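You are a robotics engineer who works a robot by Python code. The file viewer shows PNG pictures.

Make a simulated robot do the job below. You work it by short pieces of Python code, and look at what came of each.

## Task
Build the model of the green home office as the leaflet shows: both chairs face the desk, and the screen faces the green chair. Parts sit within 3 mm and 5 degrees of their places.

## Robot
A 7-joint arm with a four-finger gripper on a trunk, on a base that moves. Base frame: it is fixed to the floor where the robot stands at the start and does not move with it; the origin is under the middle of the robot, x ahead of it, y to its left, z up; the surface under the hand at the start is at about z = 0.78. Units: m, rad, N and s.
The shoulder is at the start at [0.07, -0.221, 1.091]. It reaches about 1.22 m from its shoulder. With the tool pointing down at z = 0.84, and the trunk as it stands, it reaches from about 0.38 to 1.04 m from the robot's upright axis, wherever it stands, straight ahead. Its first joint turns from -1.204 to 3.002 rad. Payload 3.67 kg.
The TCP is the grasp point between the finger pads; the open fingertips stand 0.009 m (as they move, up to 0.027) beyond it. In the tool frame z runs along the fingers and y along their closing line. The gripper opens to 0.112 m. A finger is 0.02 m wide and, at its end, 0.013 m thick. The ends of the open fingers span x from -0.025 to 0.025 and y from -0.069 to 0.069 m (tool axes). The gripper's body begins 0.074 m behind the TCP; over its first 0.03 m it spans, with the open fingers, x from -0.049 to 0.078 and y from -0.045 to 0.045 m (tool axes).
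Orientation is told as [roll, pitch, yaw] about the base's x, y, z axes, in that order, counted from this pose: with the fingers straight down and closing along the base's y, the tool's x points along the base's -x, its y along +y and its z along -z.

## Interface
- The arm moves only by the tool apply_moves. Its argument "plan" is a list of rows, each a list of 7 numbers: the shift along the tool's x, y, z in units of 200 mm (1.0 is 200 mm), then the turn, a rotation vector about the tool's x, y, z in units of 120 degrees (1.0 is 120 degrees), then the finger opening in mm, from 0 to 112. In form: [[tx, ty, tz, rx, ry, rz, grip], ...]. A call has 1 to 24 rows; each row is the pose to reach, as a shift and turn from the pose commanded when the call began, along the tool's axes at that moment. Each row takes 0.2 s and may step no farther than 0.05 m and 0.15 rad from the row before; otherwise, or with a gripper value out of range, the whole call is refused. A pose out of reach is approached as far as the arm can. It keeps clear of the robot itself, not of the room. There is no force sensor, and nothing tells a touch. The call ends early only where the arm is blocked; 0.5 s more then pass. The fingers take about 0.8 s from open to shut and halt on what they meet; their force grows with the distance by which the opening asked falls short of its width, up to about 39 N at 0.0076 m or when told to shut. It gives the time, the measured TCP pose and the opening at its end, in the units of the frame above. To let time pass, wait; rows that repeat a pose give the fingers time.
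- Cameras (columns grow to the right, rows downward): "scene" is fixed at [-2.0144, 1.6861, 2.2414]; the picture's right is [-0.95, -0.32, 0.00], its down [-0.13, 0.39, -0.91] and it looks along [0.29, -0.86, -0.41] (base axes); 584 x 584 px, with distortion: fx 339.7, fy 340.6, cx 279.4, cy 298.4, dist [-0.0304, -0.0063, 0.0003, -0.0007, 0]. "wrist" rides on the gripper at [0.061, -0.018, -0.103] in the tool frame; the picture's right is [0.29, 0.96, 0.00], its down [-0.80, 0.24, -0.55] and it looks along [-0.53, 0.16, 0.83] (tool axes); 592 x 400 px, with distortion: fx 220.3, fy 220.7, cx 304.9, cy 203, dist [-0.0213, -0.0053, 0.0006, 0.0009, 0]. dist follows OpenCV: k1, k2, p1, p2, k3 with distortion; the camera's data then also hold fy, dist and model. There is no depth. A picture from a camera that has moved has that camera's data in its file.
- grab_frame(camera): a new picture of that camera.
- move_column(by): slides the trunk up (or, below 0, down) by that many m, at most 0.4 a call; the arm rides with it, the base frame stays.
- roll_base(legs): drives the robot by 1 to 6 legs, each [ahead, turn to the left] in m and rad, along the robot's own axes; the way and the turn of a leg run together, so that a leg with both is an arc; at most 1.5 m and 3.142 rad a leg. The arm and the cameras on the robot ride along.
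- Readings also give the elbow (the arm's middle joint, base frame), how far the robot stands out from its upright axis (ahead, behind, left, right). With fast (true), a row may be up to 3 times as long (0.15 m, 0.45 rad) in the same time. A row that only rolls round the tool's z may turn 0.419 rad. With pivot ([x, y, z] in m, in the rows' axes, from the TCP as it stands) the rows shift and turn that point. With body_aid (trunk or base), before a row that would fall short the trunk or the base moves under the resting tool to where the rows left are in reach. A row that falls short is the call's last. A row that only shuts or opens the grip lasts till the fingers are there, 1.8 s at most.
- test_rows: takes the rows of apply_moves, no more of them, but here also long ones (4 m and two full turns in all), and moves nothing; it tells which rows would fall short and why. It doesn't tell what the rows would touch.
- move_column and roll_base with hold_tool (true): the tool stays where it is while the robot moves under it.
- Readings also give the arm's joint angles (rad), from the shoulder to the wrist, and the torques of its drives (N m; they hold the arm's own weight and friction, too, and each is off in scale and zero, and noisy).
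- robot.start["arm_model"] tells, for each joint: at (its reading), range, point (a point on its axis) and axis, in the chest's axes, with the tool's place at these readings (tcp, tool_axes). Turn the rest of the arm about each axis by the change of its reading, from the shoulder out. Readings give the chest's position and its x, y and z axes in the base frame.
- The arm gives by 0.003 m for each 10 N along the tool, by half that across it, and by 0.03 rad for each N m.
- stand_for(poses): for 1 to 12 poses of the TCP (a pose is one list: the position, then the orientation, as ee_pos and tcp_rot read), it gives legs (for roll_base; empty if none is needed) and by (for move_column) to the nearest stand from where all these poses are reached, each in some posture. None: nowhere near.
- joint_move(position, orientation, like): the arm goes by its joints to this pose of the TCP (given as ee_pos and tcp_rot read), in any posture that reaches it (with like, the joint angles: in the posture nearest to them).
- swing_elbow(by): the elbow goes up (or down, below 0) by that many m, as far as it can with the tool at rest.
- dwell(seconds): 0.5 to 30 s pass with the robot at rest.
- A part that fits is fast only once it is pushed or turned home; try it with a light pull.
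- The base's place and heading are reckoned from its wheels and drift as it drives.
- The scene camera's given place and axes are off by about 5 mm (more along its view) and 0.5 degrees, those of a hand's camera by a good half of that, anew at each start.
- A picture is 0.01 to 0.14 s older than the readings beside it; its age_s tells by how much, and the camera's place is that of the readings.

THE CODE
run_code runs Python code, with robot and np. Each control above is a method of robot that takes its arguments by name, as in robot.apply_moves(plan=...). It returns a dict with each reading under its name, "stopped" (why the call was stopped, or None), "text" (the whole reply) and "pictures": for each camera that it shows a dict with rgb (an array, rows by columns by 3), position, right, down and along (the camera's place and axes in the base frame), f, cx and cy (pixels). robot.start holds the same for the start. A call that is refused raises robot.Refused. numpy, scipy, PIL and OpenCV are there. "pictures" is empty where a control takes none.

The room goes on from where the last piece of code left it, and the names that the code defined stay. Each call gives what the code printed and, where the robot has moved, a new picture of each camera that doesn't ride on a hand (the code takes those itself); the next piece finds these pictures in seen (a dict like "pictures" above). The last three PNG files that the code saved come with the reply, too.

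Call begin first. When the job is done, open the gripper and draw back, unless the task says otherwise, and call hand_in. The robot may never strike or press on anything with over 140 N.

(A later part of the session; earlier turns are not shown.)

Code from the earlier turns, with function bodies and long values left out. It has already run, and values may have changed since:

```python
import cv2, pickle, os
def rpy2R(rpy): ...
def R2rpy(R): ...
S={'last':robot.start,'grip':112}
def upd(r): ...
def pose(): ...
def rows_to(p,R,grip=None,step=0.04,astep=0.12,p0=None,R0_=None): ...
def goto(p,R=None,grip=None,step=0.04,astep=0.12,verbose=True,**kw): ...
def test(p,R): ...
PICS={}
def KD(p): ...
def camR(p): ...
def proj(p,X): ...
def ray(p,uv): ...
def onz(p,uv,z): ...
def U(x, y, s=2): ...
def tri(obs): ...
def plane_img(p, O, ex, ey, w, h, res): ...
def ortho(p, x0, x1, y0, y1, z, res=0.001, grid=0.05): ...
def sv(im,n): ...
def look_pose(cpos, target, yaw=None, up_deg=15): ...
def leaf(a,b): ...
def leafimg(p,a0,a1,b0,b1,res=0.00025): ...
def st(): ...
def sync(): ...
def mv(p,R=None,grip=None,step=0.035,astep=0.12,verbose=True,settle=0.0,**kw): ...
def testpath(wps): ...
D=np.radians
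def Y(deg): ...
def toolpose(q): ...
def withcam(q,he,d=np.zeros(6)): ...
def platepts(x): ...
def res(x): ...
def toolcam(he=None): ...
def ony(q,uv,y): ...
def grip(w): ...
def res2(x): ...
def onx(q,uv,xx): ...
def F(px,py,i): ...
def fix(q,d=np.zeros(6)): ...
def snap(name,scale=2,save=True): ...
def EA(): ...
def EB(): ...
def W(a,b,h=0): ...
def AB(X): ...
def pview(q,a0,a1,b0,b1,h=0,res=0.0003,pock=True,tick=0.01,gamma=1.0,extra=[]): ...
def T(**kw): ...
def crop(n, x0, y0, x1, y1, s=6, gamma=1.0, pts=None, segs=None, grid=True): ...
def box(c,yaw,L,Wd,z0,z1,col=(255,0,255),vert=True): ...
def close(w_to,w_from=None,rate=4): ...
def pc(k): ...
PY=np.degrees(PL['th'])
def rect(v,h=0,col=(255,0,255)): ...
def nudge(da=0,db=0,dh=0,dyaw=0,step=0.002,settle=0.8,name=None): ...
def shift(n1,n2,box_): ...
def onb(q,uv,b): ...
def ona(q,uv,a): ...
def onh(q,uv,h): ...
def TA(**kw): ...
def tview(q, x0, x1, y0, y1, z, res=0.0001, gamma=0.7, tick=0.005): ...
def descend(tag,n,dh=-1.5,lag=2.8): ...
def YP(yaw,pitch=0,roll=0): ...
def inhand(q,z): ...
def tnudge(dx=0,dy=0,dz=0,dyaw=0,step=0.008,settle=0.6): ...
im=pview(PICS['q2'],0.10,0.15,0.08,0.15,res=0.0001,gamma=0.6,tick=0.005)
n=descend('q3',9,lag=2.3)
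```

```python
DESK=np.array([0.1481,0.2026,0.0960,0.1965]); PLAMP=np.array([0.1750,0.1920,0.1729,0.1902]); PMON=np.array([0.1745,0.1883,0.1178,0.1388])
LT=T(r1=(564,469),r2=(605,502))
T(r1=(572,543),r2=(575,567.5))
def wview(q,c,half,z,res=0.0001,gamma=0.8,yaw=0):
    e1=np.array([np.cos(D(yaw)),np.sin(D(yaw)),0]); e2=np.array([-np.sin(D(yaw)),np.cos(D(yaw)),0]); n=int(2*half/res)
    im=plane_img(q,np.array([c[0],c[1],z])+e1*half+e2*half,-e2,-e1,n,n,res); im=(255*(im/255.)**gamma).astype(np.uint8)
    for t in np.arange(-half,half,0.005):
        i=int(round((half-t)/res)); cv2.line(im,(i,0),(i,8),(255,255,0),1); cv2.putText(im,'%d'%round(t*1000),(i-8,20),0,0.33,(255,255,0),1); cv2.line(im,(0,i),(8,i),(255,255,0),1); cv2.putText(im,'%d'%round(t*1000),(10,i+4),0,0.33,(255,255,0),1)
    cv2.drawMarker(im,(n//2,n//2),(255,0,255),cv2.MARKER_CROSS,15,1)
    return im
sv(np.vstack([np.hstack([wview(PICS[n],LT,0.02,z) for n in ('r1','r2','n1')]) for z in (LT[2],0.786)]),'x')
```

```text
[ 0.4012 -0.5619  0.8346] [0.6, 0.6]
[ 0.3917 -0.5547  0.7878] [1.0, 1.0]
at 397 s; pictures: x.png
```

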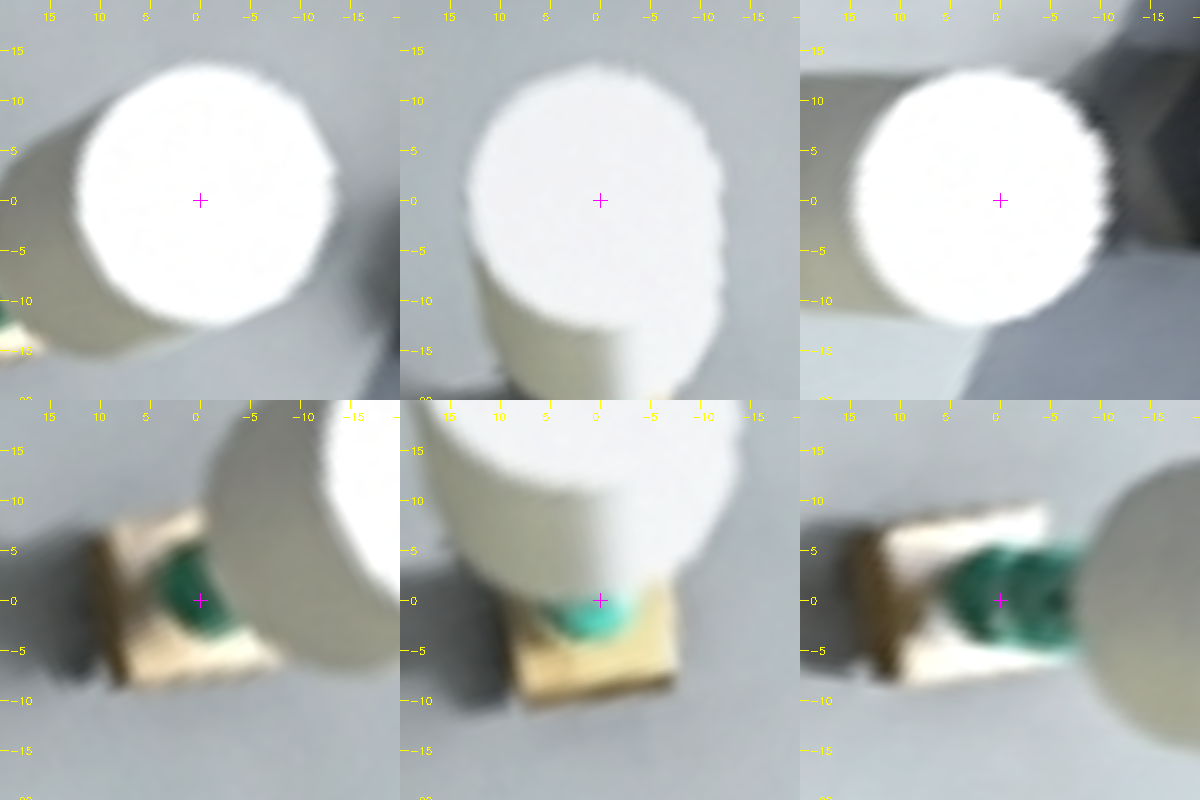

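```python
LC=np.array([0.4017,-0.5617,0.833])
mv(LC+[0,0,0.045],Y(8.4),grip=44,step=0.02,settle=0.6,verbose=False)
mv(LC+[0,0,0.006],step=0.008,settle=0.7); snap('r3',save=False); st()
sv(np.hstack([tview(PICS['r3'],-0.03,0.03,-0.03,0.03,inhand(PICS['r3'],[[LC[0],LC[1],z]])[0,2],gamma=1) for z in (0.833,0.786)]),'x')
```

```text
at [ 0.4018 -0.5619  0.838 ] [-0.003 -0.003  0.145] err mm [ 0.1 -0.2 -1. ] rot [-0.15 -0.2  -0.09] w 0.0436 lean [0.0001, -0.0003]
q [1.99, 0.332, 0.492, 2.285, -1.923, -0.625, 1.496] elbow [0.3833, -0.8303, 1.4575] chest [-0.0374, -0.3304, 1.2847] [0.0001, -0.0003, 1.0] base [-0.0364, -0.3278, -0.264] tq [53.48, -0.97, 7.12, 1.68, -0.1, -0.05, 0.0]
at 401 s; pictures: scene, x.png
```

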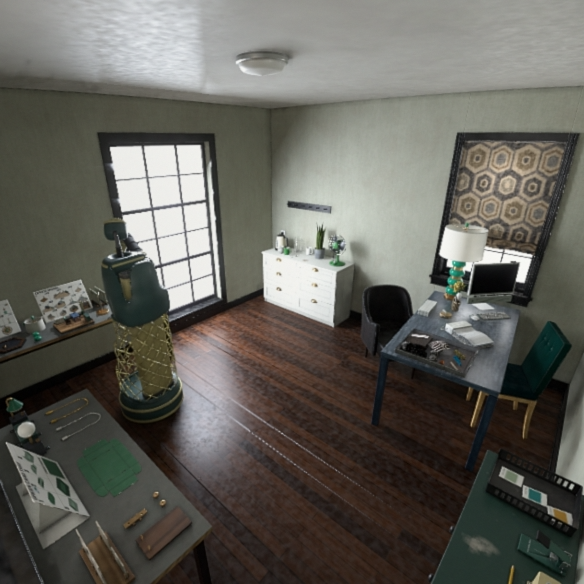

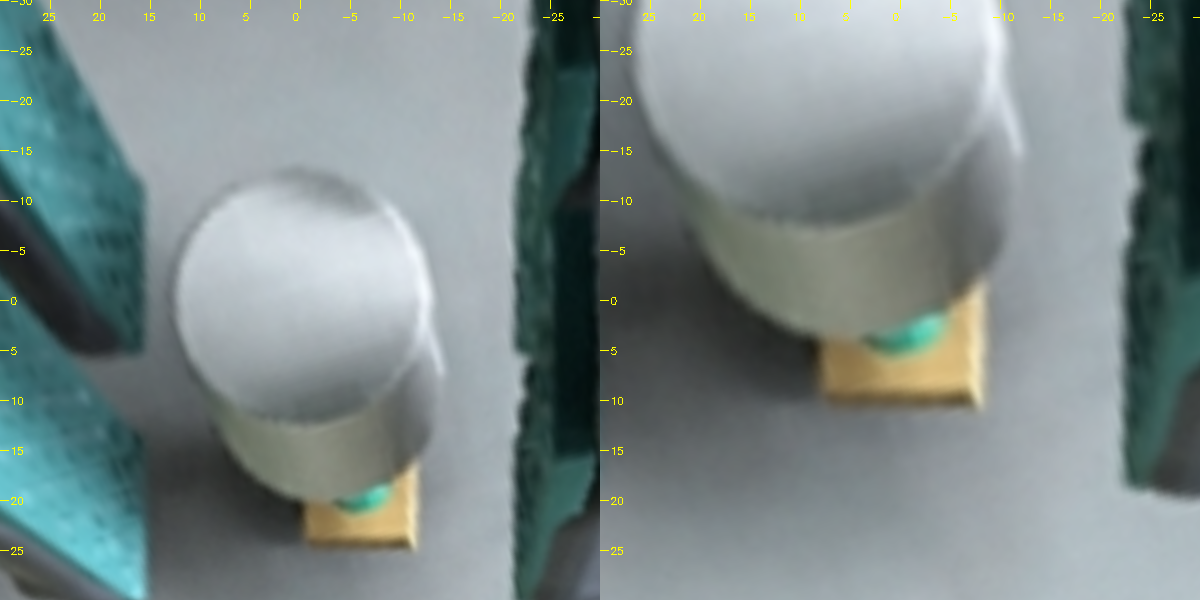

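```python
close(19.0,rate=3.5); snap('r4',save=False); GR=toolpose(PICS['r4']); print(GR[0])
mv(S['cmd'][0]+[0,0,0.04],step=0.008,settle=0.6); snap('r5',save=False)
zb=GR[0][2]-0.786; print(zb)
sv(np.vstack([np.hstack([tview(PICS[n],-0.025,0.025,-0.025,0.025,z,gamma=0.9) for n in ('r4','r5')]) for z in (GR[0][2]-0.833,zb)]),'x')
```

```text
closed to 19.0 reads 0.0245
[ 0.4014457  -0.56197128  0.83752401]
at [ 0.401  -0.5624  0.8784] [-0.002  0.002  0.142] err mm [-0.7 -0.7 -0.6] rot [-0.13  0.1  -0.26] w 0.0245 lean [0.0001, -0.0004]
0.05152400964565007
at 406 s; pictures: scene, x.png
```

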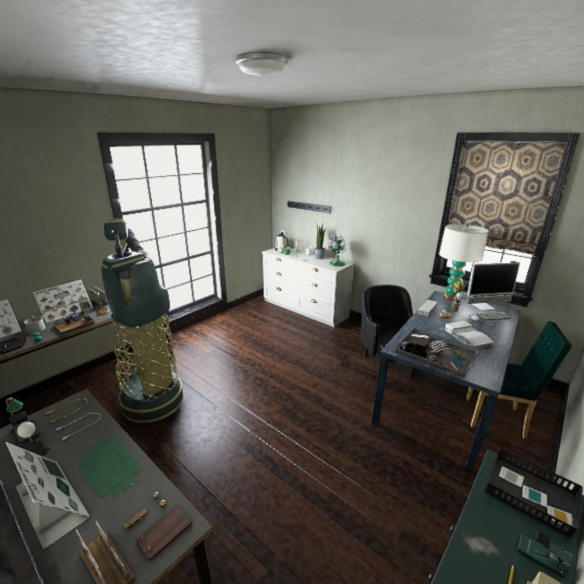

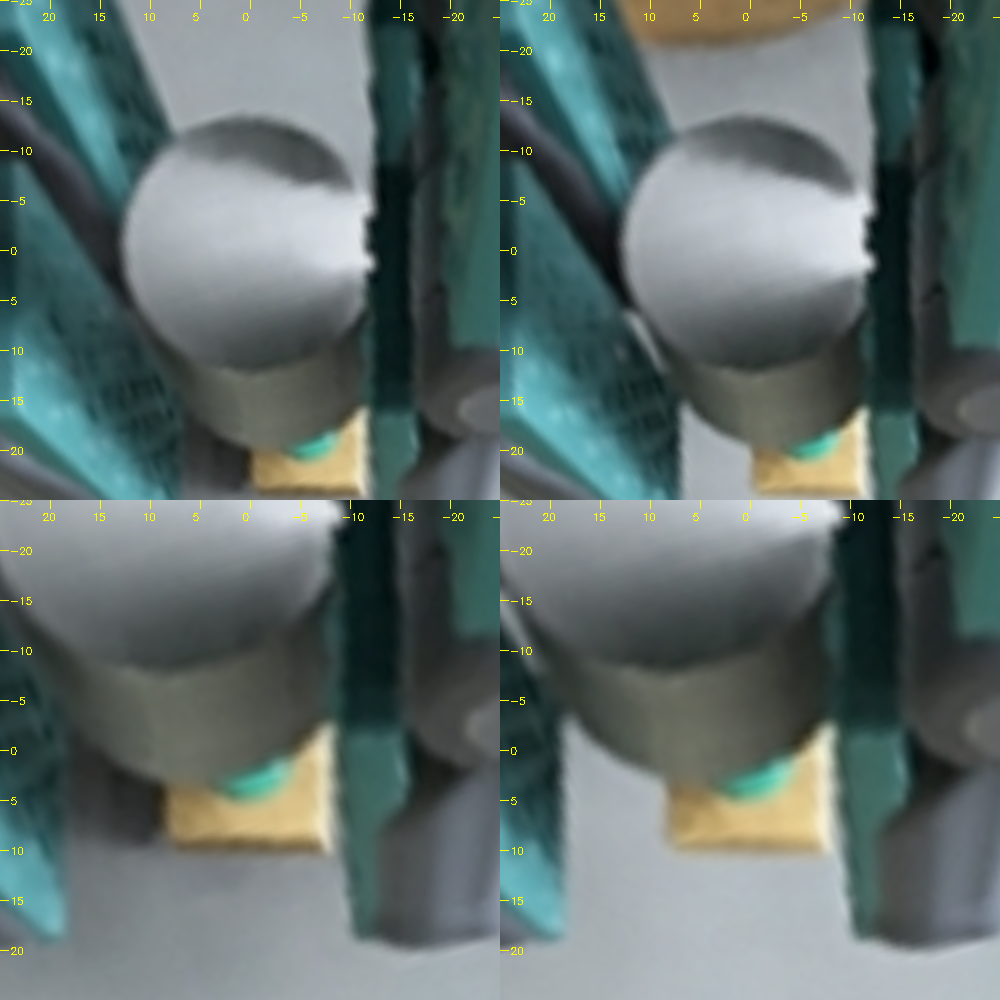

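```python
mv([0.40,-0.54,1.0],verbose=False)
mv(W(0.2,0.05,0.2),Y(PY),verbose=False)
mv(W(0.1838,0.1822,0.16),verbose=False)
mv(W(0.1838,0.1822,0.125),step=0.015,settle=0.6,verbose=False); snap('t0',save=False)
nudge(0,0,-15,step=0.004,name='t1'); st()
def dview(n,b0=0.11,b1=0.2): return pview(PICS[n],0.14,0.21,b0,b1,h=0.0505,res=0.0001,gamma=0.6,tick=0.005,pock=False,extra=[DESK,PLAMP,PMON])
print(np.round(1000*AB(toolpose(PICS['t0'])[0]),1))
sv(np.hstack([dview('t0'),dview('t1')]),'y')
```

```text
cmd [183.8 182.2 110. ] meas [182.  181.7 110. ] rot [-0.09 -0.05 -0.21] w 0.0245 tq [64.62, 4.73, 10.22, -5.74, -0.04, -0.04, 0.05]
q [1.95, -0.093, 0.812, 1.611, -1.091, -0.826, 1.499] elbow [0.4631, -0.6176, 1.4491] chest [-0.0367, -0.3299, 1.2829] [0.0002, -0.0001, 1.0] base [-0.0364, -0.3278, -0.264] tq [64.62, 4.73, 10.22, -5.74, -0.04, -0.04, 0.05]
[182.8 181.4 124.8]
at 415 s; pictures: scene, y.png
```

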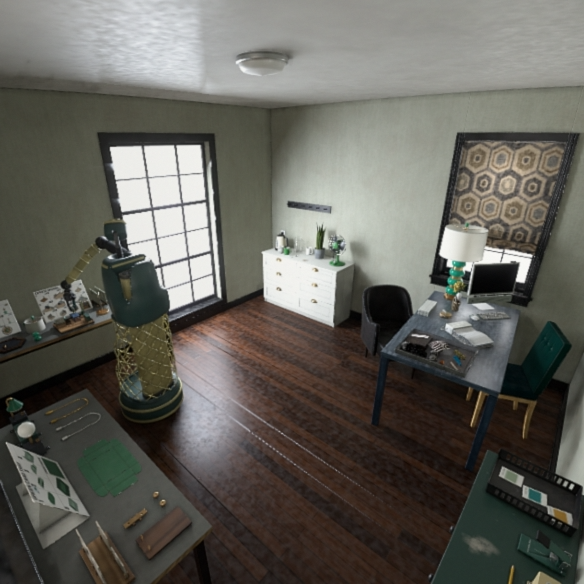

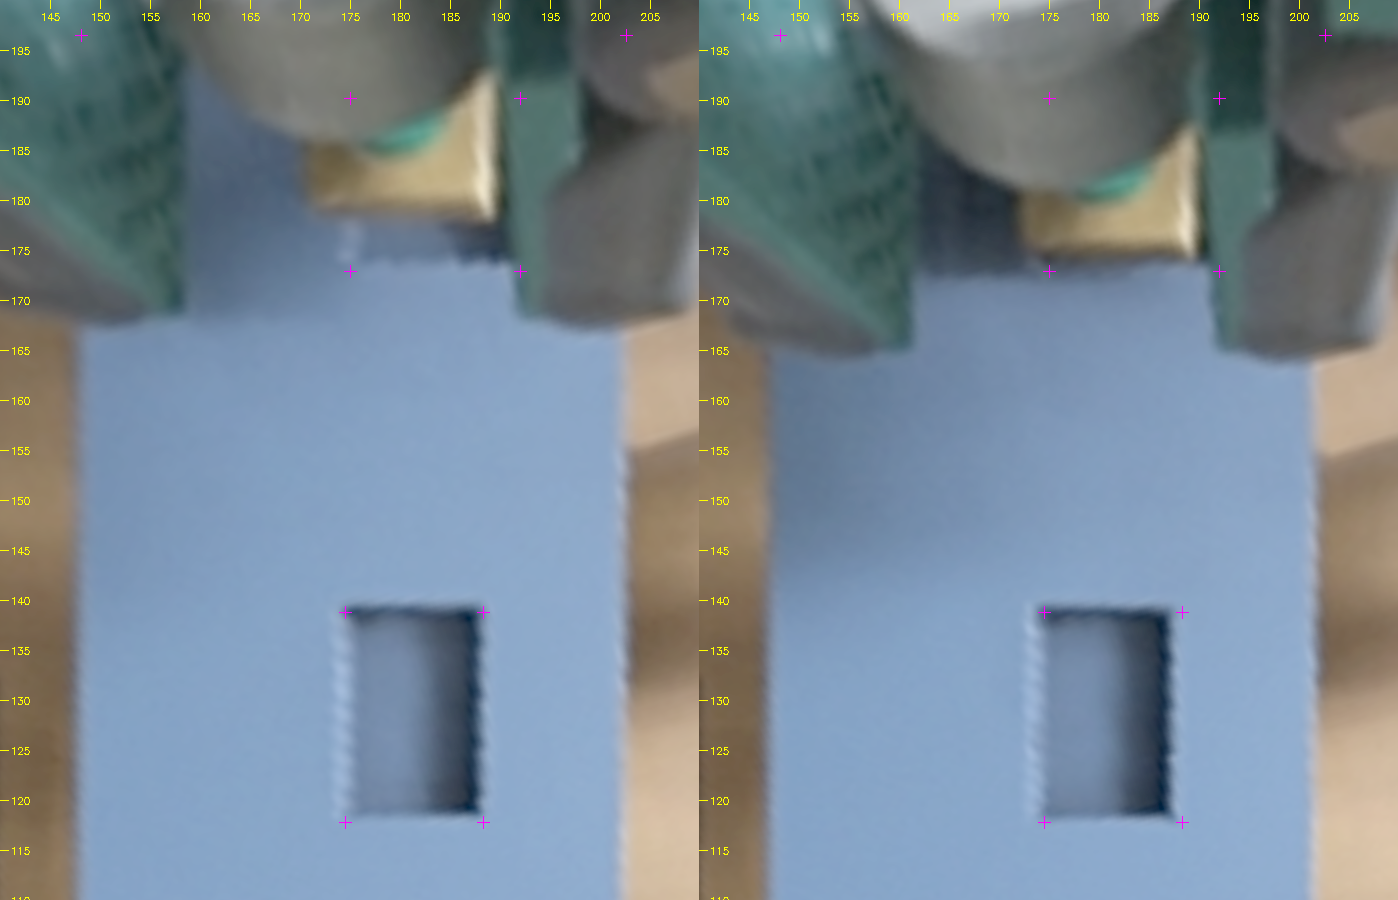

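```python
nudge(0.6,0.9,-1.5,name='t2')
sv(np.hstack([dview('t2'),np.vstack([tview(PICS[n],-0.025,0.02,-0.025,0.025,0.0515,gamma=0.7) for n in ('r5','t2')])]),'y')
```

```text
cmd [184.4 183.1 108.5] meas [183.  181.5 108.7] rot [-0.03 -0.   -0.2 ] w 0.0245 tq [62.84, 3.89, 9.26, -5.85, -0.16, 0.16, 0.08]
Traceback (most recent call last):
  File "code67", line 3, in <module>
    sv(np.hstack([dview('t2'),np.vstack([tview(PICS[n],-0.025,0.02,-0.025,0.025,0.0515,gamma=0.7) for n in ('r5','t2')])]),'y')
       ~~~~~~~~~^^^^^^^^^^^^^^^^^^^^^^^^^^^^^^^^^^^^^^^^^^^^^^^^^^^^^^^^^^^^^^^^^^^^^^^^^^^^^^^^^^^^^^^^^^^^^^^^^^^^^^^^^^
ValueError: all the input array dimensions except for the concatenation axis must match exactly, but along dimension 0, the array at index 0 has size 900 and the array at index 1 has size 898
at 416 s; pictures: scene
```

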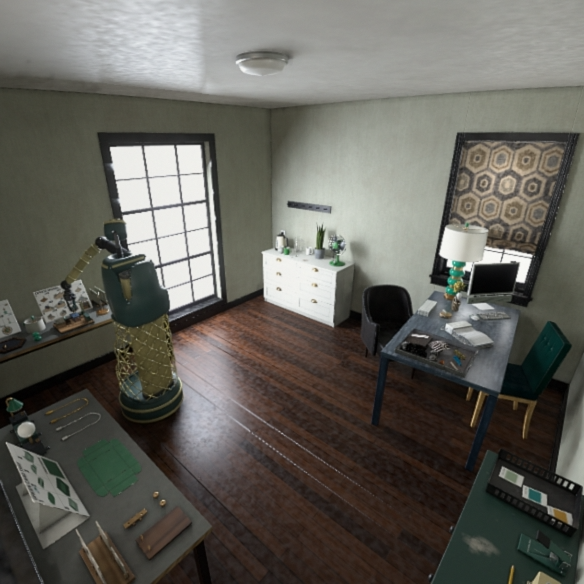

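```python
def hs(L):
    h=max(i.shape[0] for i in L); return np.hstack([np.pad(i,((0,h-i.shape[0]),(0,0),(0,0))) for i in L])
def vs(L):
    w=max(i.shape[1] for i in L); return np.vstack([np.pad(i,((0,0),(0,w-i.shape[1]),(0,0))) for i in L])
sv(hs([dview('t2'),vs([tview(PICS[n],-0.025,0.02,-0.025,0.025,0.0515,gamma=0.7) for n in ('r5','t2')])]),'y')
```

```text
at 416 s; pictures: y.png
```

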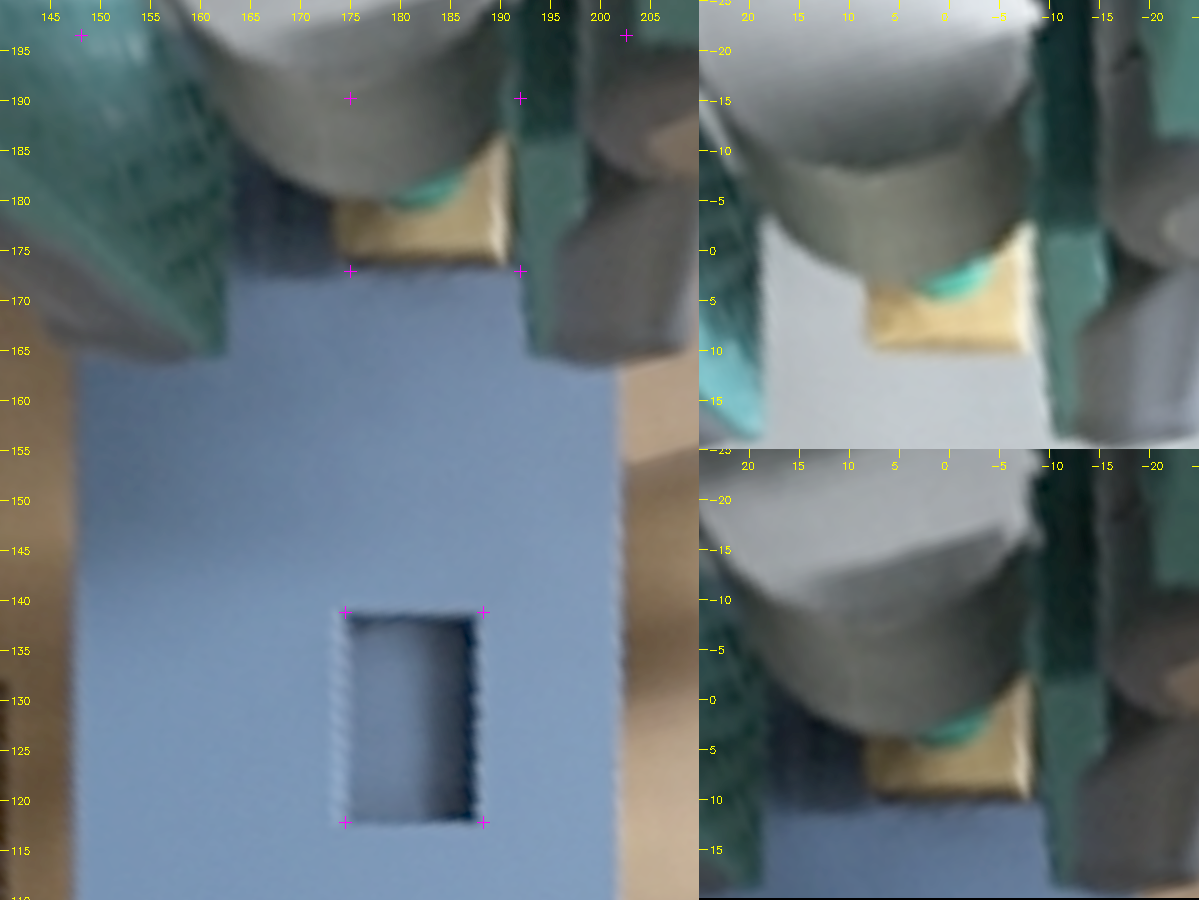

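```python
nudge(0.1,0.3,0)
n=descend('t3',8,dh=-1.3,lag=2.3)
sv(hs([dview(n),vs([tview(PICS[k],-0.025,0.02,-0.025,0.025,0.0515,gamma=0.7) for k in ('t2',n)])]),'y')
```

```text
cmd [184.5 183.4 108.5] meas [182.5 183.1 109.2] rot [-0.05  0.02 -0.24] w 0.0245 tq [63.9, 4.62, 9.83, -6.2, -0.13, 0.08, 0.04]
cmd [184.5 183.4 107.2] meas [184.3 181.7 107. ] rot [-0.06  0.03 -0.23] w 0.0245 tq [64.71, 5.12, 9.84, -6.54, -0.12, -0.07, 0.03]
cmd [184.5 183.4 105.9] meas [183.8 183.1 105.8] rot [-0.04  0.03 -0.22] w 0.0245 tq [65.11, 4.5, 9.98, -5.99, -0.2, -0.04, -0.01]
cmd [184.5 183.4 104.6] meas [183.9 182.5 103. ] rot [-0.01 -0.02 -0.2 ] w 0.0245 tq [64.49, 4.69, 9.81, -6.4, -0.25, -0.11, 0.08]
cmd [184.5 183.4 103.3] meas [183.8 182.5 102.9] rot [-0.03 -0.01 -0.21] w 0.0245 tq [63.18, 4.09, 9.24, -6.21, -0.27, -0.01, 0.05]
cmd [184.5 183.4 102. ] meas [183.8 182.5 102.8] rot [-0.04 -0.02 -0.21] w 0.0245 tq [59.4, 4.01, 8.04, -6.06, -0.33, 0.08, 0.05]
cmd [184.5 183.4 100.7] meas [183.8 182.5 102.7] rot [-0.04 -0.03 -0.21] w 0.0245 tq [58.02, 3.71, 7.18, -5.02, -0.25, 0.11, 0.03]
cmd [184.5 183.4  99.4] meas [183.7 182.5 102.7] rot [-0.05 -0.03 -0.21] w 0.0245 tq [55.74, 3.41, 6.49, -5.12, -0.31, 0.17, 0.05]
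stall
at 425 s; pictures: scene, y.png
```

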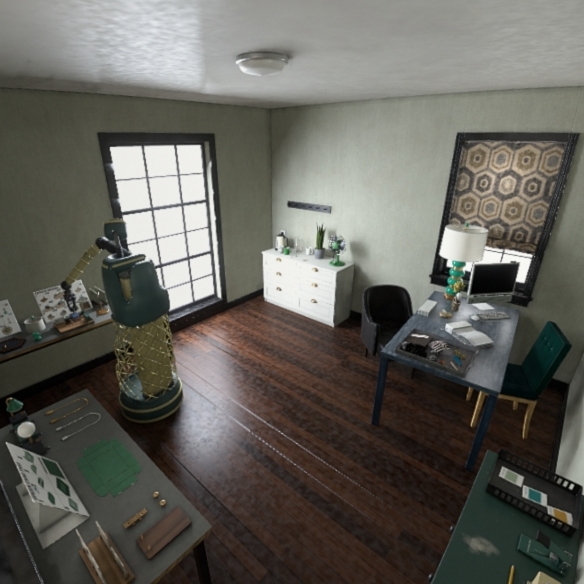

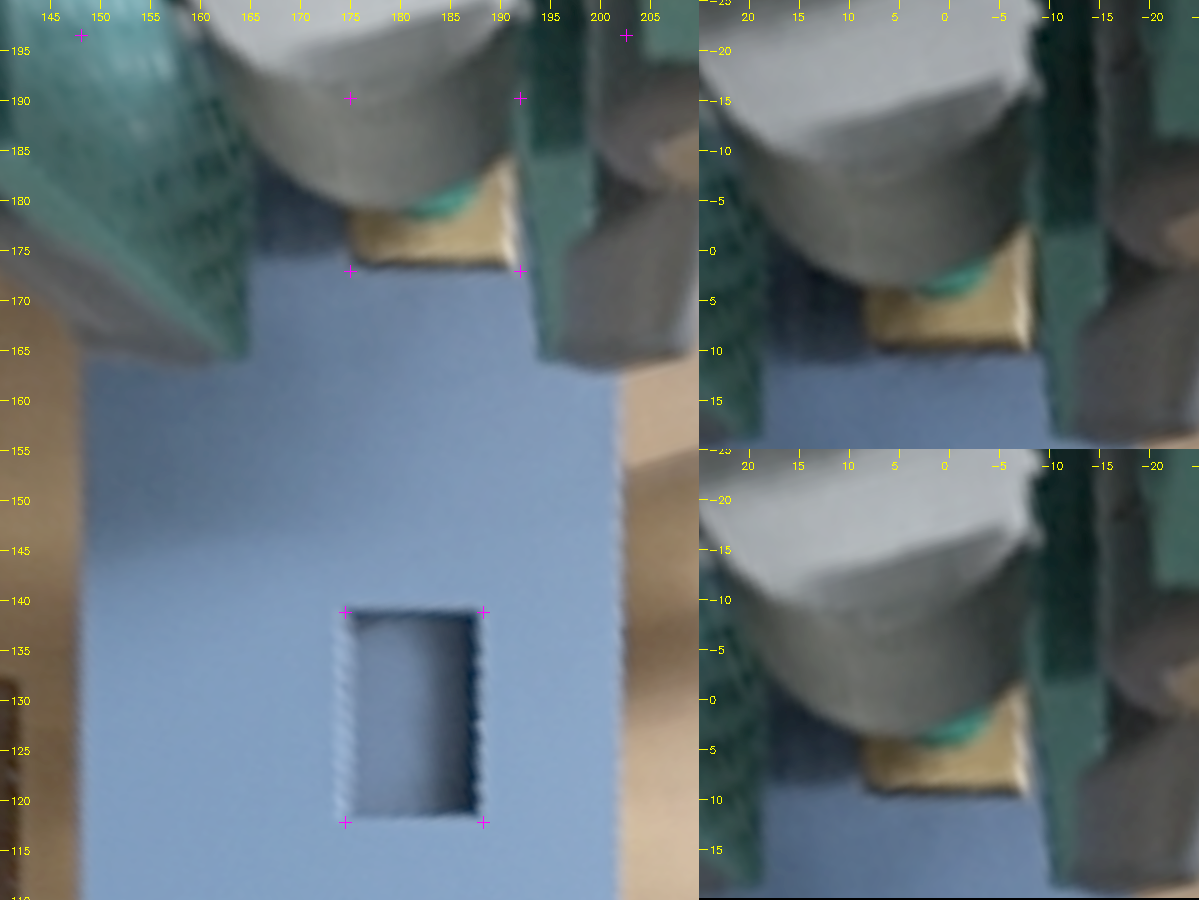

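```python
nudge(0,0,3)
grip(29); grip(40)
nudge(0,0,60,step=0.015,settle=0)
mv(W(0.18,0.11,0.17),grip=100,settle=0.6); snap('t4')
mv(W(0.2,0.03,0.27),Y(PY-10),grip=112,verbose=False)
mv([0.38,-0.85,1.07],Y(-40),verbose=False)
M0=np.array([0.343,-0.965,0.80])
mv([0.345,-0.965,0.87],YP(-45,-25),settle=0.7); snap('u0',save=False); st()
mv([0.345,-0.965,0.90],YP(20,0),verbose=False)
mv([0.345,-0.965,0.90],YP(130,0),verbose=False)
mv([0.345,-0.965,0.87],YP(135,-25),settle=0.7); snap('u1',save=False); st()
sv(np.hstack([crop('u0',490,440,690,640,s=6,gamma=0.8),crop('u1',490,440,690,640,s=6,gamma=0.8)]),'x')
```

```text
cmd [184.5 183.4 102.4] meas [184.4 182.4 103.6] rot [-0.03  0.08 -0.01] w 0.0245 tq [61.32, 4.43, 7.53, -6.67, -0.54, -0.24, 0.07]
grip 29 -> 0.0284
grip 40 -> 0.0396
cmd [184.5 183.4 162.4] meas [185.2 183.6 162.8] rot [-0.03  0.08 -0.01] w 0.0396 tq [63.66, 4.99, 9.89, -7.31, -0.04, -0.11, 0.04]
at [ 0.5925 -0.281   0.9726] [ 0.001  0.002 -0.407] err mm [-3.1  0.1 -1.7] rot [ 0.1   0.08 -0.24] w 0.1001 lean [0.0001, -0.0001]
at [ 0.3441 -0.9667  0.8718] [ 0.002 -0.439 -0.785] err mm [-0.9 -1.7  1.8] rot [-0.03 -0.18  0.07] w 0.1119 lean [-0.0001, -0.0006]
q [2.517, 1.258, -0.058, 2.243, -2.412, -0.862, 1.759] elbow [-0.041, -1.0723, 1.3898] chest [-0.0368, -0.3304, 1.2836] [-0.0001, -0.0006, 1.0] base [-0.0364, -0.3278, -0.264] tq [27.54, -20.95, 10.02, 1.2, -0.78, -0.21, 0.06]
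at [ 0.3438 -0.9668  0.87  ] [ 0.002 -0.434  2.352] err mm [-1.2 -1.8  0. ] rot [-0.17 -0.02 -0.19] w 0.1119 lean [0.0001, -0.0009]
q [2.229, 1.049, 0.188, 1.81, -0.962, -1.049, -2.433] elbow [0.0759, -1.0533, 1.4191] chest [-0.0368, -0.3307, 1.2823] [0.0001, -0.0009, 1.0] base [-0.0364, -0.3278, -0.264] tq [42.35, -15.95, 9.76, -2.61, 0.34, -0.58, -0.03]
at 449 s; pictures: scene, t4.png, x.png
```

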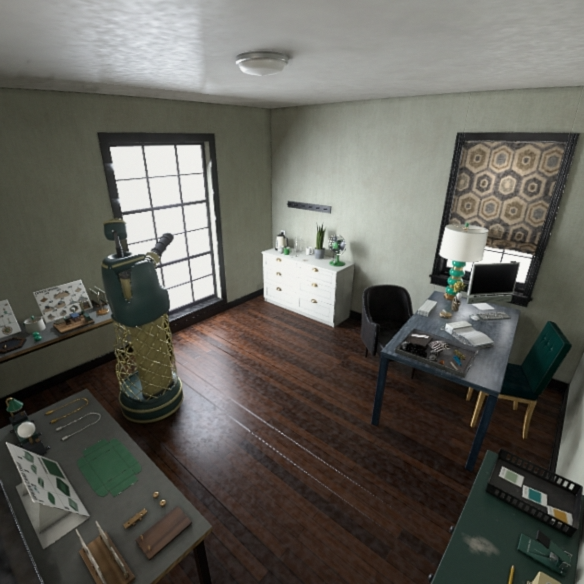

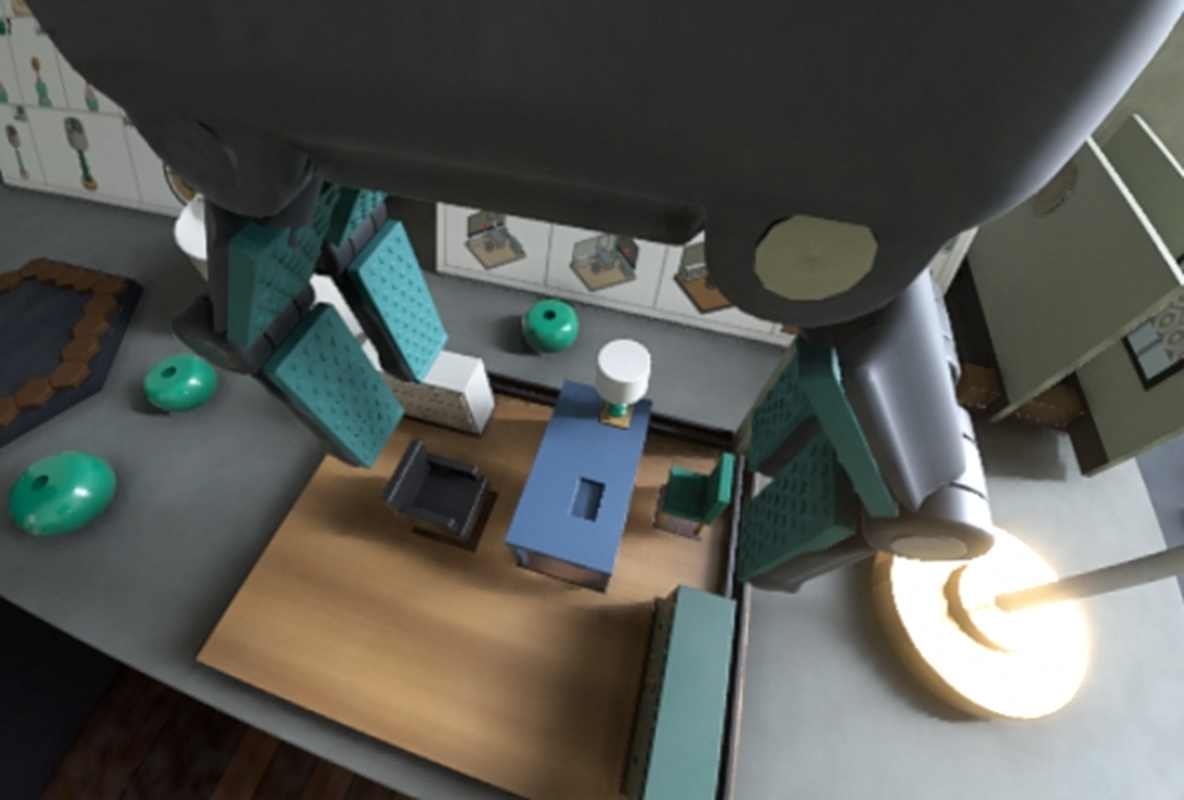

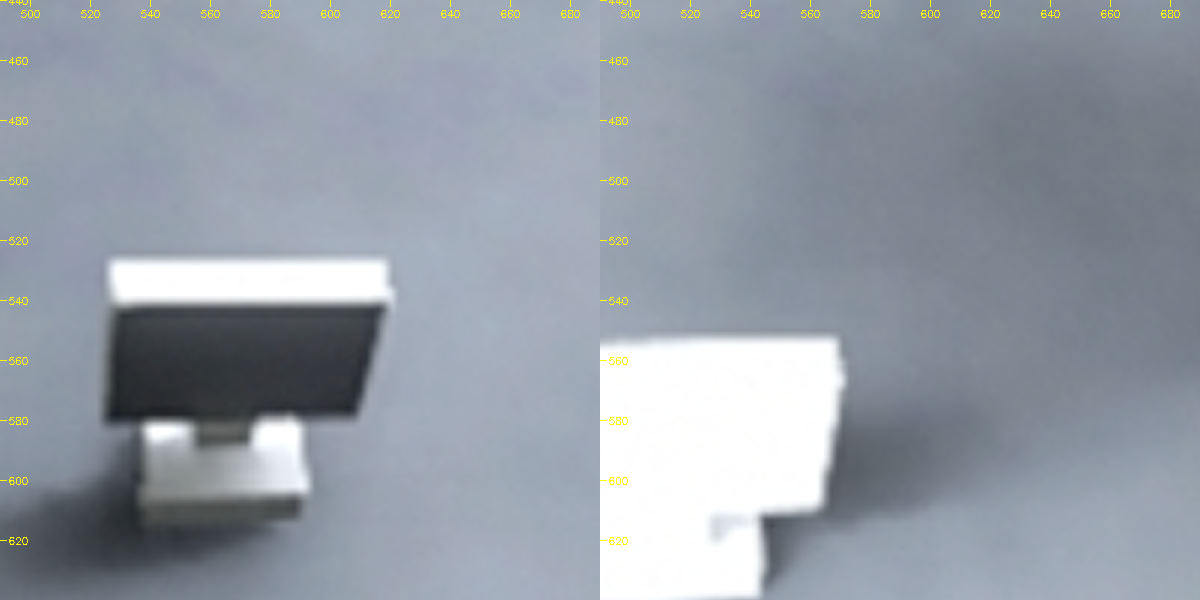

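```python
# L/R as seen from the screen side
mLb=T(u0=(526.5,526.5),j0=(658.5,491) if False else (649,497),j1=(589.5,574),j3=(606.5,471),u1=(569,552))
mLf=T(u0=(527,542),j0=(657,507),j1=(580,586),j3=(618.5,476))
mRb=T(u0=(619,526.5),j0=(689,457),j1=(647,624),j3=(635,424))
mRf=T(u0=(621,541),j0=(698,465),j1=(639,637),j3=(647.5,429.5))
print('foot top'); fR=T(u0=(593,604),j0=(684.5,499),j1=(615,640),j3=(639,483)); fL=T(u0=(536.5,606),j0=(663,520),j1=(583.5,612),j3=(624,509))
MC=(mLb+mLf+mRb+mRf)/4; d=mLb+mLf-mRb-mRf; print(MC,np.linalg.norm(d)/2,np.degrees(np.arctan2(d[1],d[0])),np.linalg.norm(mLb+mRb-mLf-mRf)/2)
print(onz(PICS['u0'],[U(537,615),U(590,612)],0.781))
sv(hs([crop('u1',440,520,620,680,s=6,gamma=2.5),crop('d2',120,410,240,510,s=9,gamma=2.5)]),'x')
```

```text
[ 0.3539 -0.9626  0.8195] [0.3, 1.2, 1.2, 1.6, 2.9]
[ 0.3494 -0.9604  0.8172] [0.4, 1.0, 0.6, 0.4]
[ 0.342  -0.9925  0.8175] [0.4, 1.0, 0.4, 0.3]
[ 0.3363 -0.9899  0.8174] [0.3, 1.0, 0.7, 0.2]
foot top
[ 0.3353 -0.9824  0.7865] [0.7, 0.8, 0.3, 0.2]
[ 0.343  -0.9642  0.7883] [1.1, 0.7, 0.6, 0.3]
[ 0.34540395 -0.97636904  0.81792086] 0.032237262651394955 67.2432078713915 0.0057890240704015945
[[ 0.34373054 -0.96412584  0.781     ]
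 [ 0.33606026 -0.98274081  0.781     ]]
at 449 s; pictures: x.png
```

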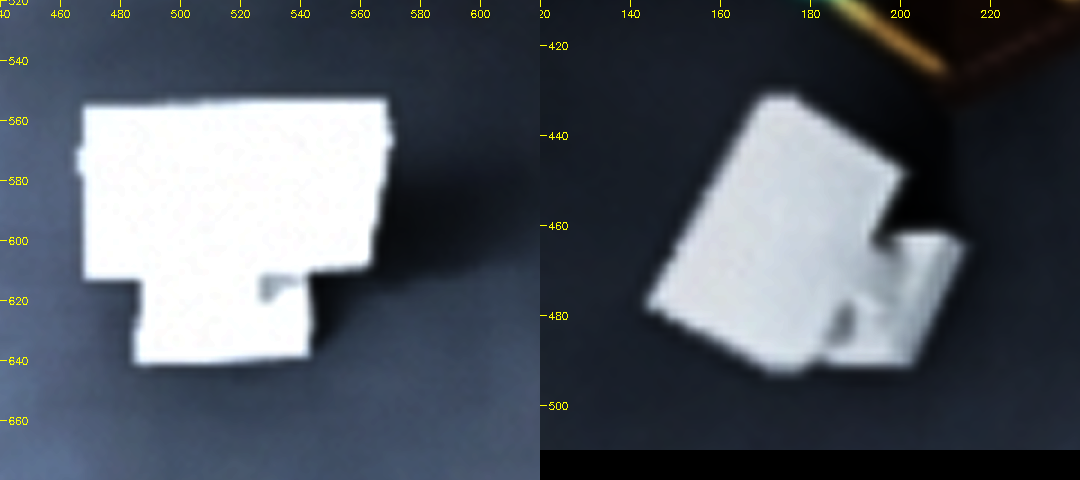

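```python
mv([0.345,-0.968,0.90],Y(130),verbose=False)
mv([0.345,-0.972,0.90],Y(10),verbose=False,grip=44)
mv([MC[0],MC[1],0.86],Y(-112.7),settle=0.6,verbose=False); st()
mv([MC[0],MC[1],0.8275],step=0.008,settle=0.7); snap('u2',save=False)
sv(hs([tview(PICS['u2'],-0.03,0.03,-0.03,0.03,inhand(PICS['u2'],[[MC[0],MC[1],z]])[0,2],gamma=1.2) for z in (0.8175,0.786)]),'x')
```

```text
q [2.279, 0.492, -0.335, 2.026, -0.229, -0.161, 1.333] elbow [0.2556, -0.9052, 1.5521] chest [-0.0363, -0.3304, 1.2831] [0.0001, -0.0007, 1.0] base [-0.0364, -0.3278, -0.264] tq [50.11, -11.44, 1.07, -3.73, -0.09, -0.05, 0.01]
at [ 0.3441 -0.9764  0.8279] [ 0.005  0.002 -1.966] err mm [-1.3 -0.   0.4] rot [-0.   -0.31  0.06] w 0.0436 lean [0.0, -0.0006]
at 462 s; pictures: scene, x.png
```

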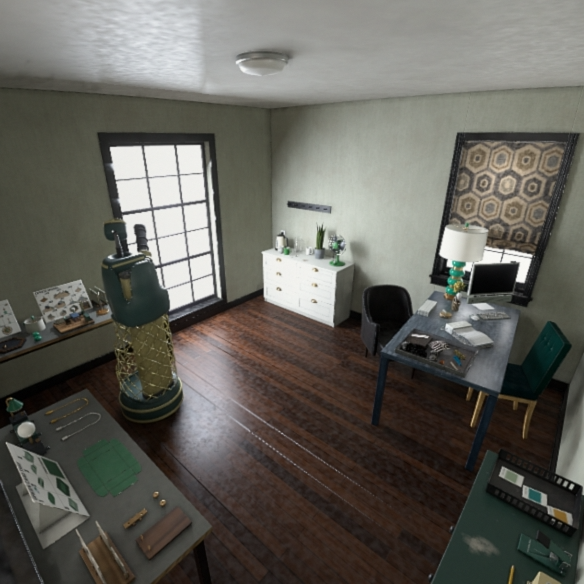

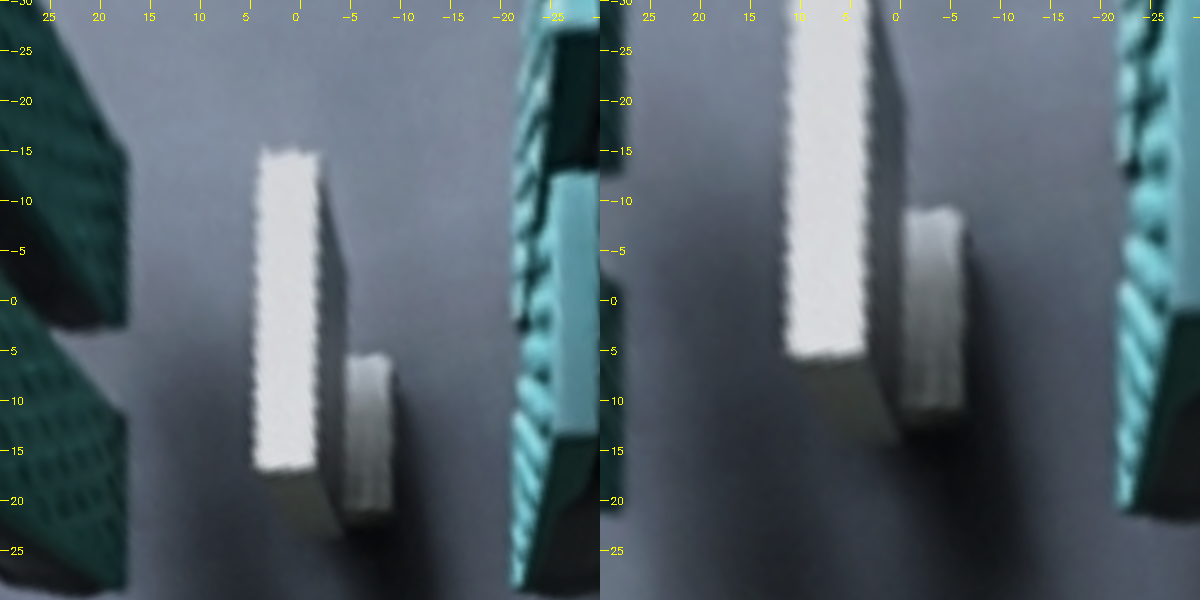

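```python
Xb=onz(PICS['u1'],[U(485,641),U(543.5,638)],0.781); nS=np.array([np.cos(D(157.3)),np.sin(D(157.3)),0])
top=onz(PICS['u1'],[U(468,555.5),U(569,552.5)],0.8175)
print('foot back rel. screen face',np.round(1000*(Xb-top.mean(0))@nS,1))
tnudge(0.3,1.1,0,step=0.002); snap('u3',save=False)
close(1.5,rate=3.5); snap('u4',save=False); GR=toolpose(PICS['u4']); print(GR[0])
mv(S['cmd'][0]+[0,0,0.04],step=0.008,settle=0.6); snap('u5',save=False)
sv(vs([hs([tview(PICS[n],-0.025,0.025,-0.02,0.02,z,gamma=0.8) for n in ('u3','u4','u5')]) for z in (GR[0][2]-0.8175,GR[0][2]-0.786)]),'x')
```

```text
foot back rel. screen face [-7.7 -7.8]
at [ 0.3441 -0.9773  0.8296] [ 0.005  0.002 -1.966] err mm [-2.4 -0.8  2.1] rot [-0.   -0.31  0.06] w 0.0436 lean [0.0001, -0.0007]
closed to 1.5 reads 0.0059
[ 0.34558825 -0.97715073  0.82726154]
at [ 0.3456 -0.9772  0.8676] [-0.001 -0.004 -1.968] err mm [-0.9 -0.7  0.1] rot [-0.19  0.14 -0.06] w 0.0059 lean [0.0002, -0.0007]
at 469 s; pictures: scene, x.png
```

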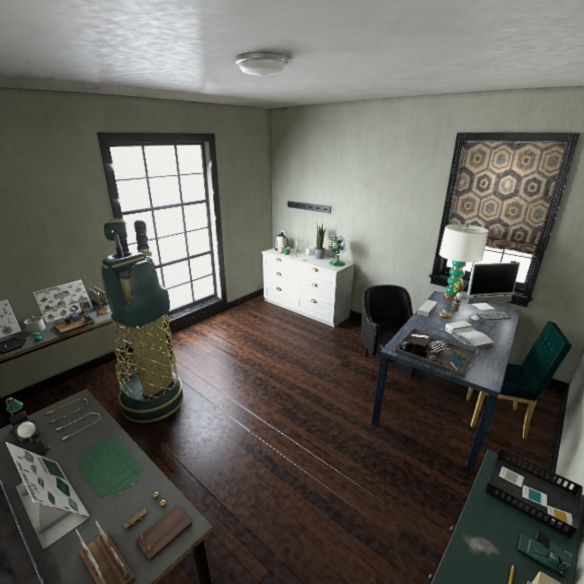

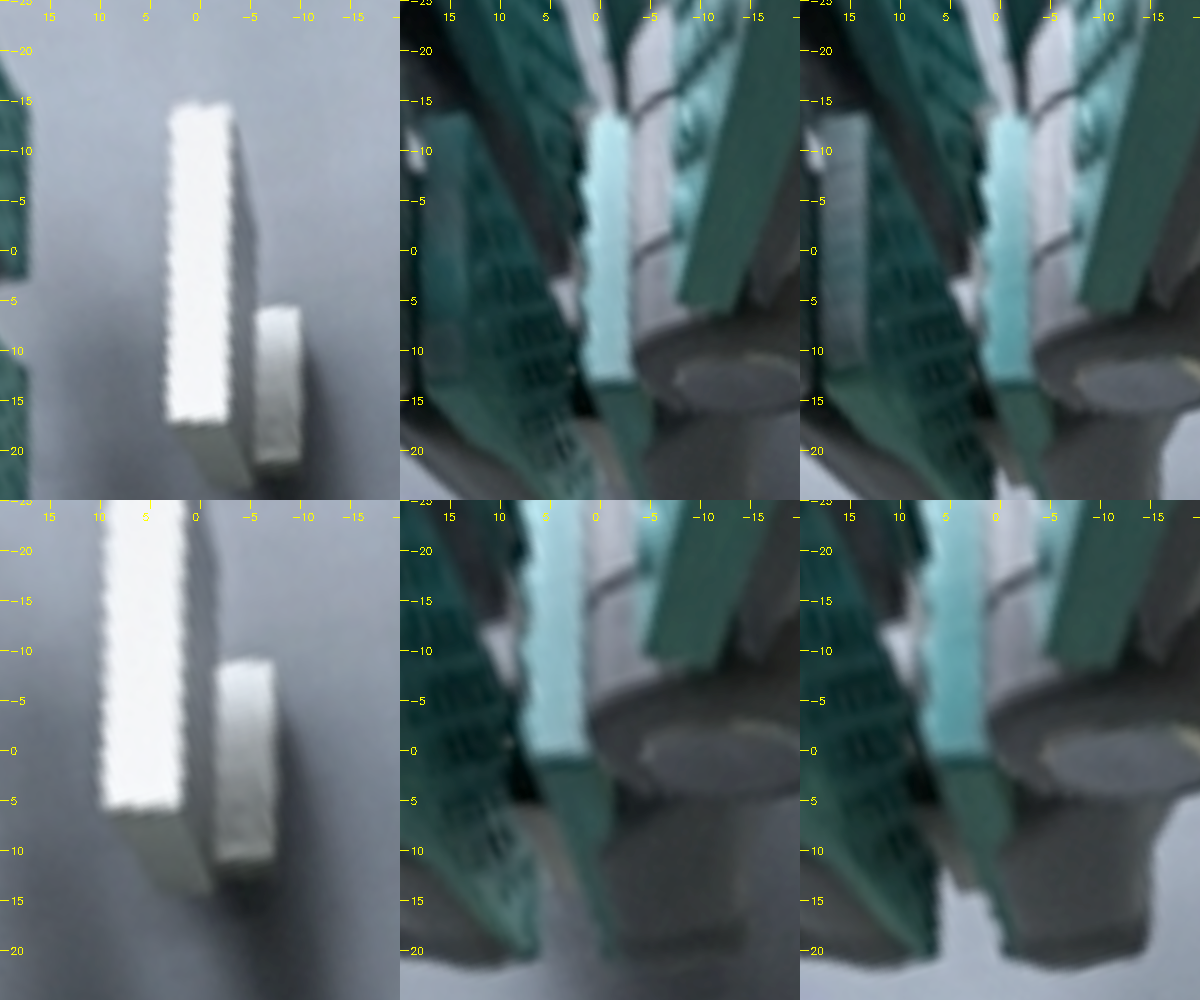

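```python
mv([0.36,-0.94,1.0],verbose=False)
mv([0.38,-0.85,1.08],Y(-50),astep=0.08,verbose=False)
mv([0.42,-0.45,1.12],Y(-30),verbose=False)
mv(W(0.18,0.08,0.25),Y(PY),verbose=False)
mv(W(0.1802,0.1291,0.16),verbose=False)
mv(W(0.1802,0.1291,0.125),step=0.015,settle=0.7); snap('v0',save=False); st()
print(np.round(1000*AB(toolpose(PICS['v0'])[0]),1))
nudge(0,0,-25.5,step=0.004,name='v1')
sv(hs([dview('v0',0.085,0.15),dview('v1',0.085,0.15)]),'y')
```

```text
at [ 0.6136 -0.2901  0.928 ] [-0.003 -0.004 -0.404] err mm [ 0.5 -1.4 -1.3] rot [-0.25 -0.14 -0.07] w 0.0059 lean [0.0002, -0.0001]
q [2.159, -0.288, 0.639, 1.717, -0.737, -0.592, 1.374] elbow [0.4306, -0.5155, 1.5329] chest [-0.0364, -0.3285, 1.2844] [0.0002, -0.0001, 1.0] base [-0.0364, -0.3278, -0.264] tq [57.12, 9.48, 5.56, -7.96, -0.06, -0.17, -0.03]
[180.9 129.3 123.1]
cmd [180.2 129.1  99.5] meas [180.6 127.6  98.4] rot [-0.24 -0.1  -0.05] w 0.0059 tq [57.89, 8.71, 5.81, -6.93, -0.07, -0.07, -0.05]
at 486 s; pictures: scene, y.png
```

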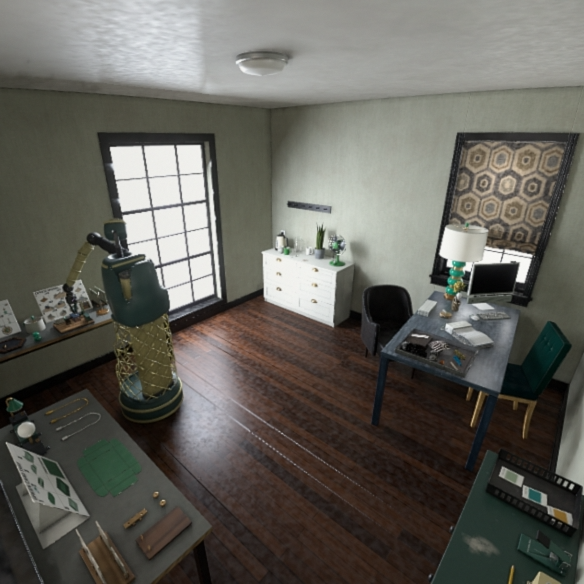

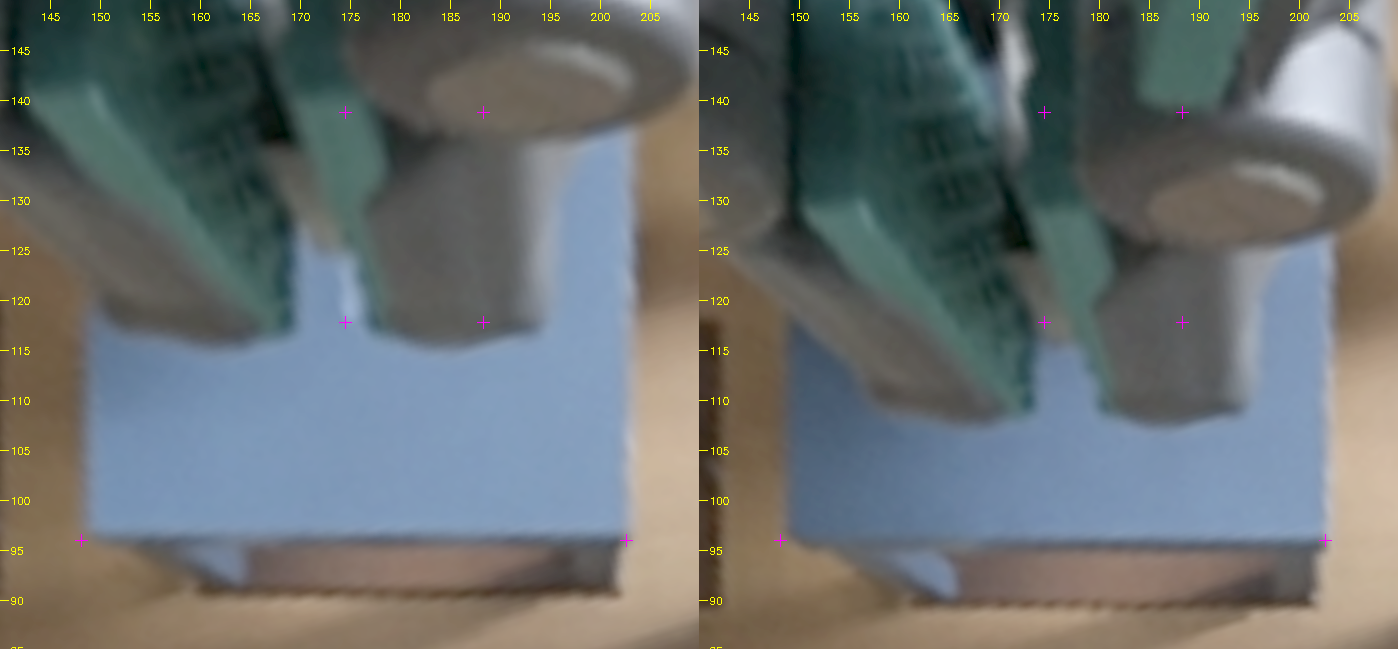

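```python
nudge(0,0.8,0,name='v2'); im=dview('v2',0.085,0.15)
n=descend('v3',8,dh=-1.3,lag=2.2)
sv(hs([im,dview(n,0.085,0.15)]),'y')
```

```text
cmd [180.2 129.9  99.5] meas [179.9 129.1  98.8] rot [-0.23 -0.12 -0.03] w 0.0059 tq [58.54, 8.4, 5.9, -7.43, -0.12, -0.02, 0.07]
cmd [180.2 129.9  98.2] meas [180.2 128.9  98.5] rot [-0.2  -0.1  -0.07] w 0.0059 tq [59.0, 7.93, 6.64, -7.25, -0.09, -0.05, 0.05]
cmd [180.2 129.9  96.9] meas [180.1 129.1  97.2] rot [-0.21 -0.11 -0.05] w 0.0059 tq [59.04, 7.75, 6.56, -7.17, -0.09, -0.07, -0.02]
cmd [180.2 129.9  95.6] meas [178.8 128.8  94.2] rot [-0.23 -0.13 -0.05] w 0.0059 tq [58.37, 8.0, 6.01, -7.02, -0.11, 0.0, -0.02]
cmd [180.2 129.9  94.3] meas [180.4 129.5  93.8] rot [-0.22 -0.16 -0.05] w 0.0059 tq [58.72, 7.86, 6.27, -6.72, -0.09, 0.01, 0.07]
cmd [180.2 129.9  93. ] meas [180.4 129.5  93.7] rot [-0.22 -0.16 -0.04] w 0.0059 tq [56.72, 8.08, 5.61, -7.06, -0.11, -0.06, 0.07]
cmd [180.2 129.9  91.7] meas [180.4 129.6  93.7] rot [-0.22 -0.16 -0.05] w 0.0059 tq [54.09, 7.57, 4.84, -6.22, -0.15, 0.07, 0.02]
cmd [180.2 129.9  90.4] meas [180.7 129.4  93.9] rot [-0.19 -0.25 -0.04] w 0.0059 tq [51.39, 6.98, 4.49, -4.32, 0.04, -0.35, -0.03]
stall
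at 495 s; pictures: scene, y.png
```

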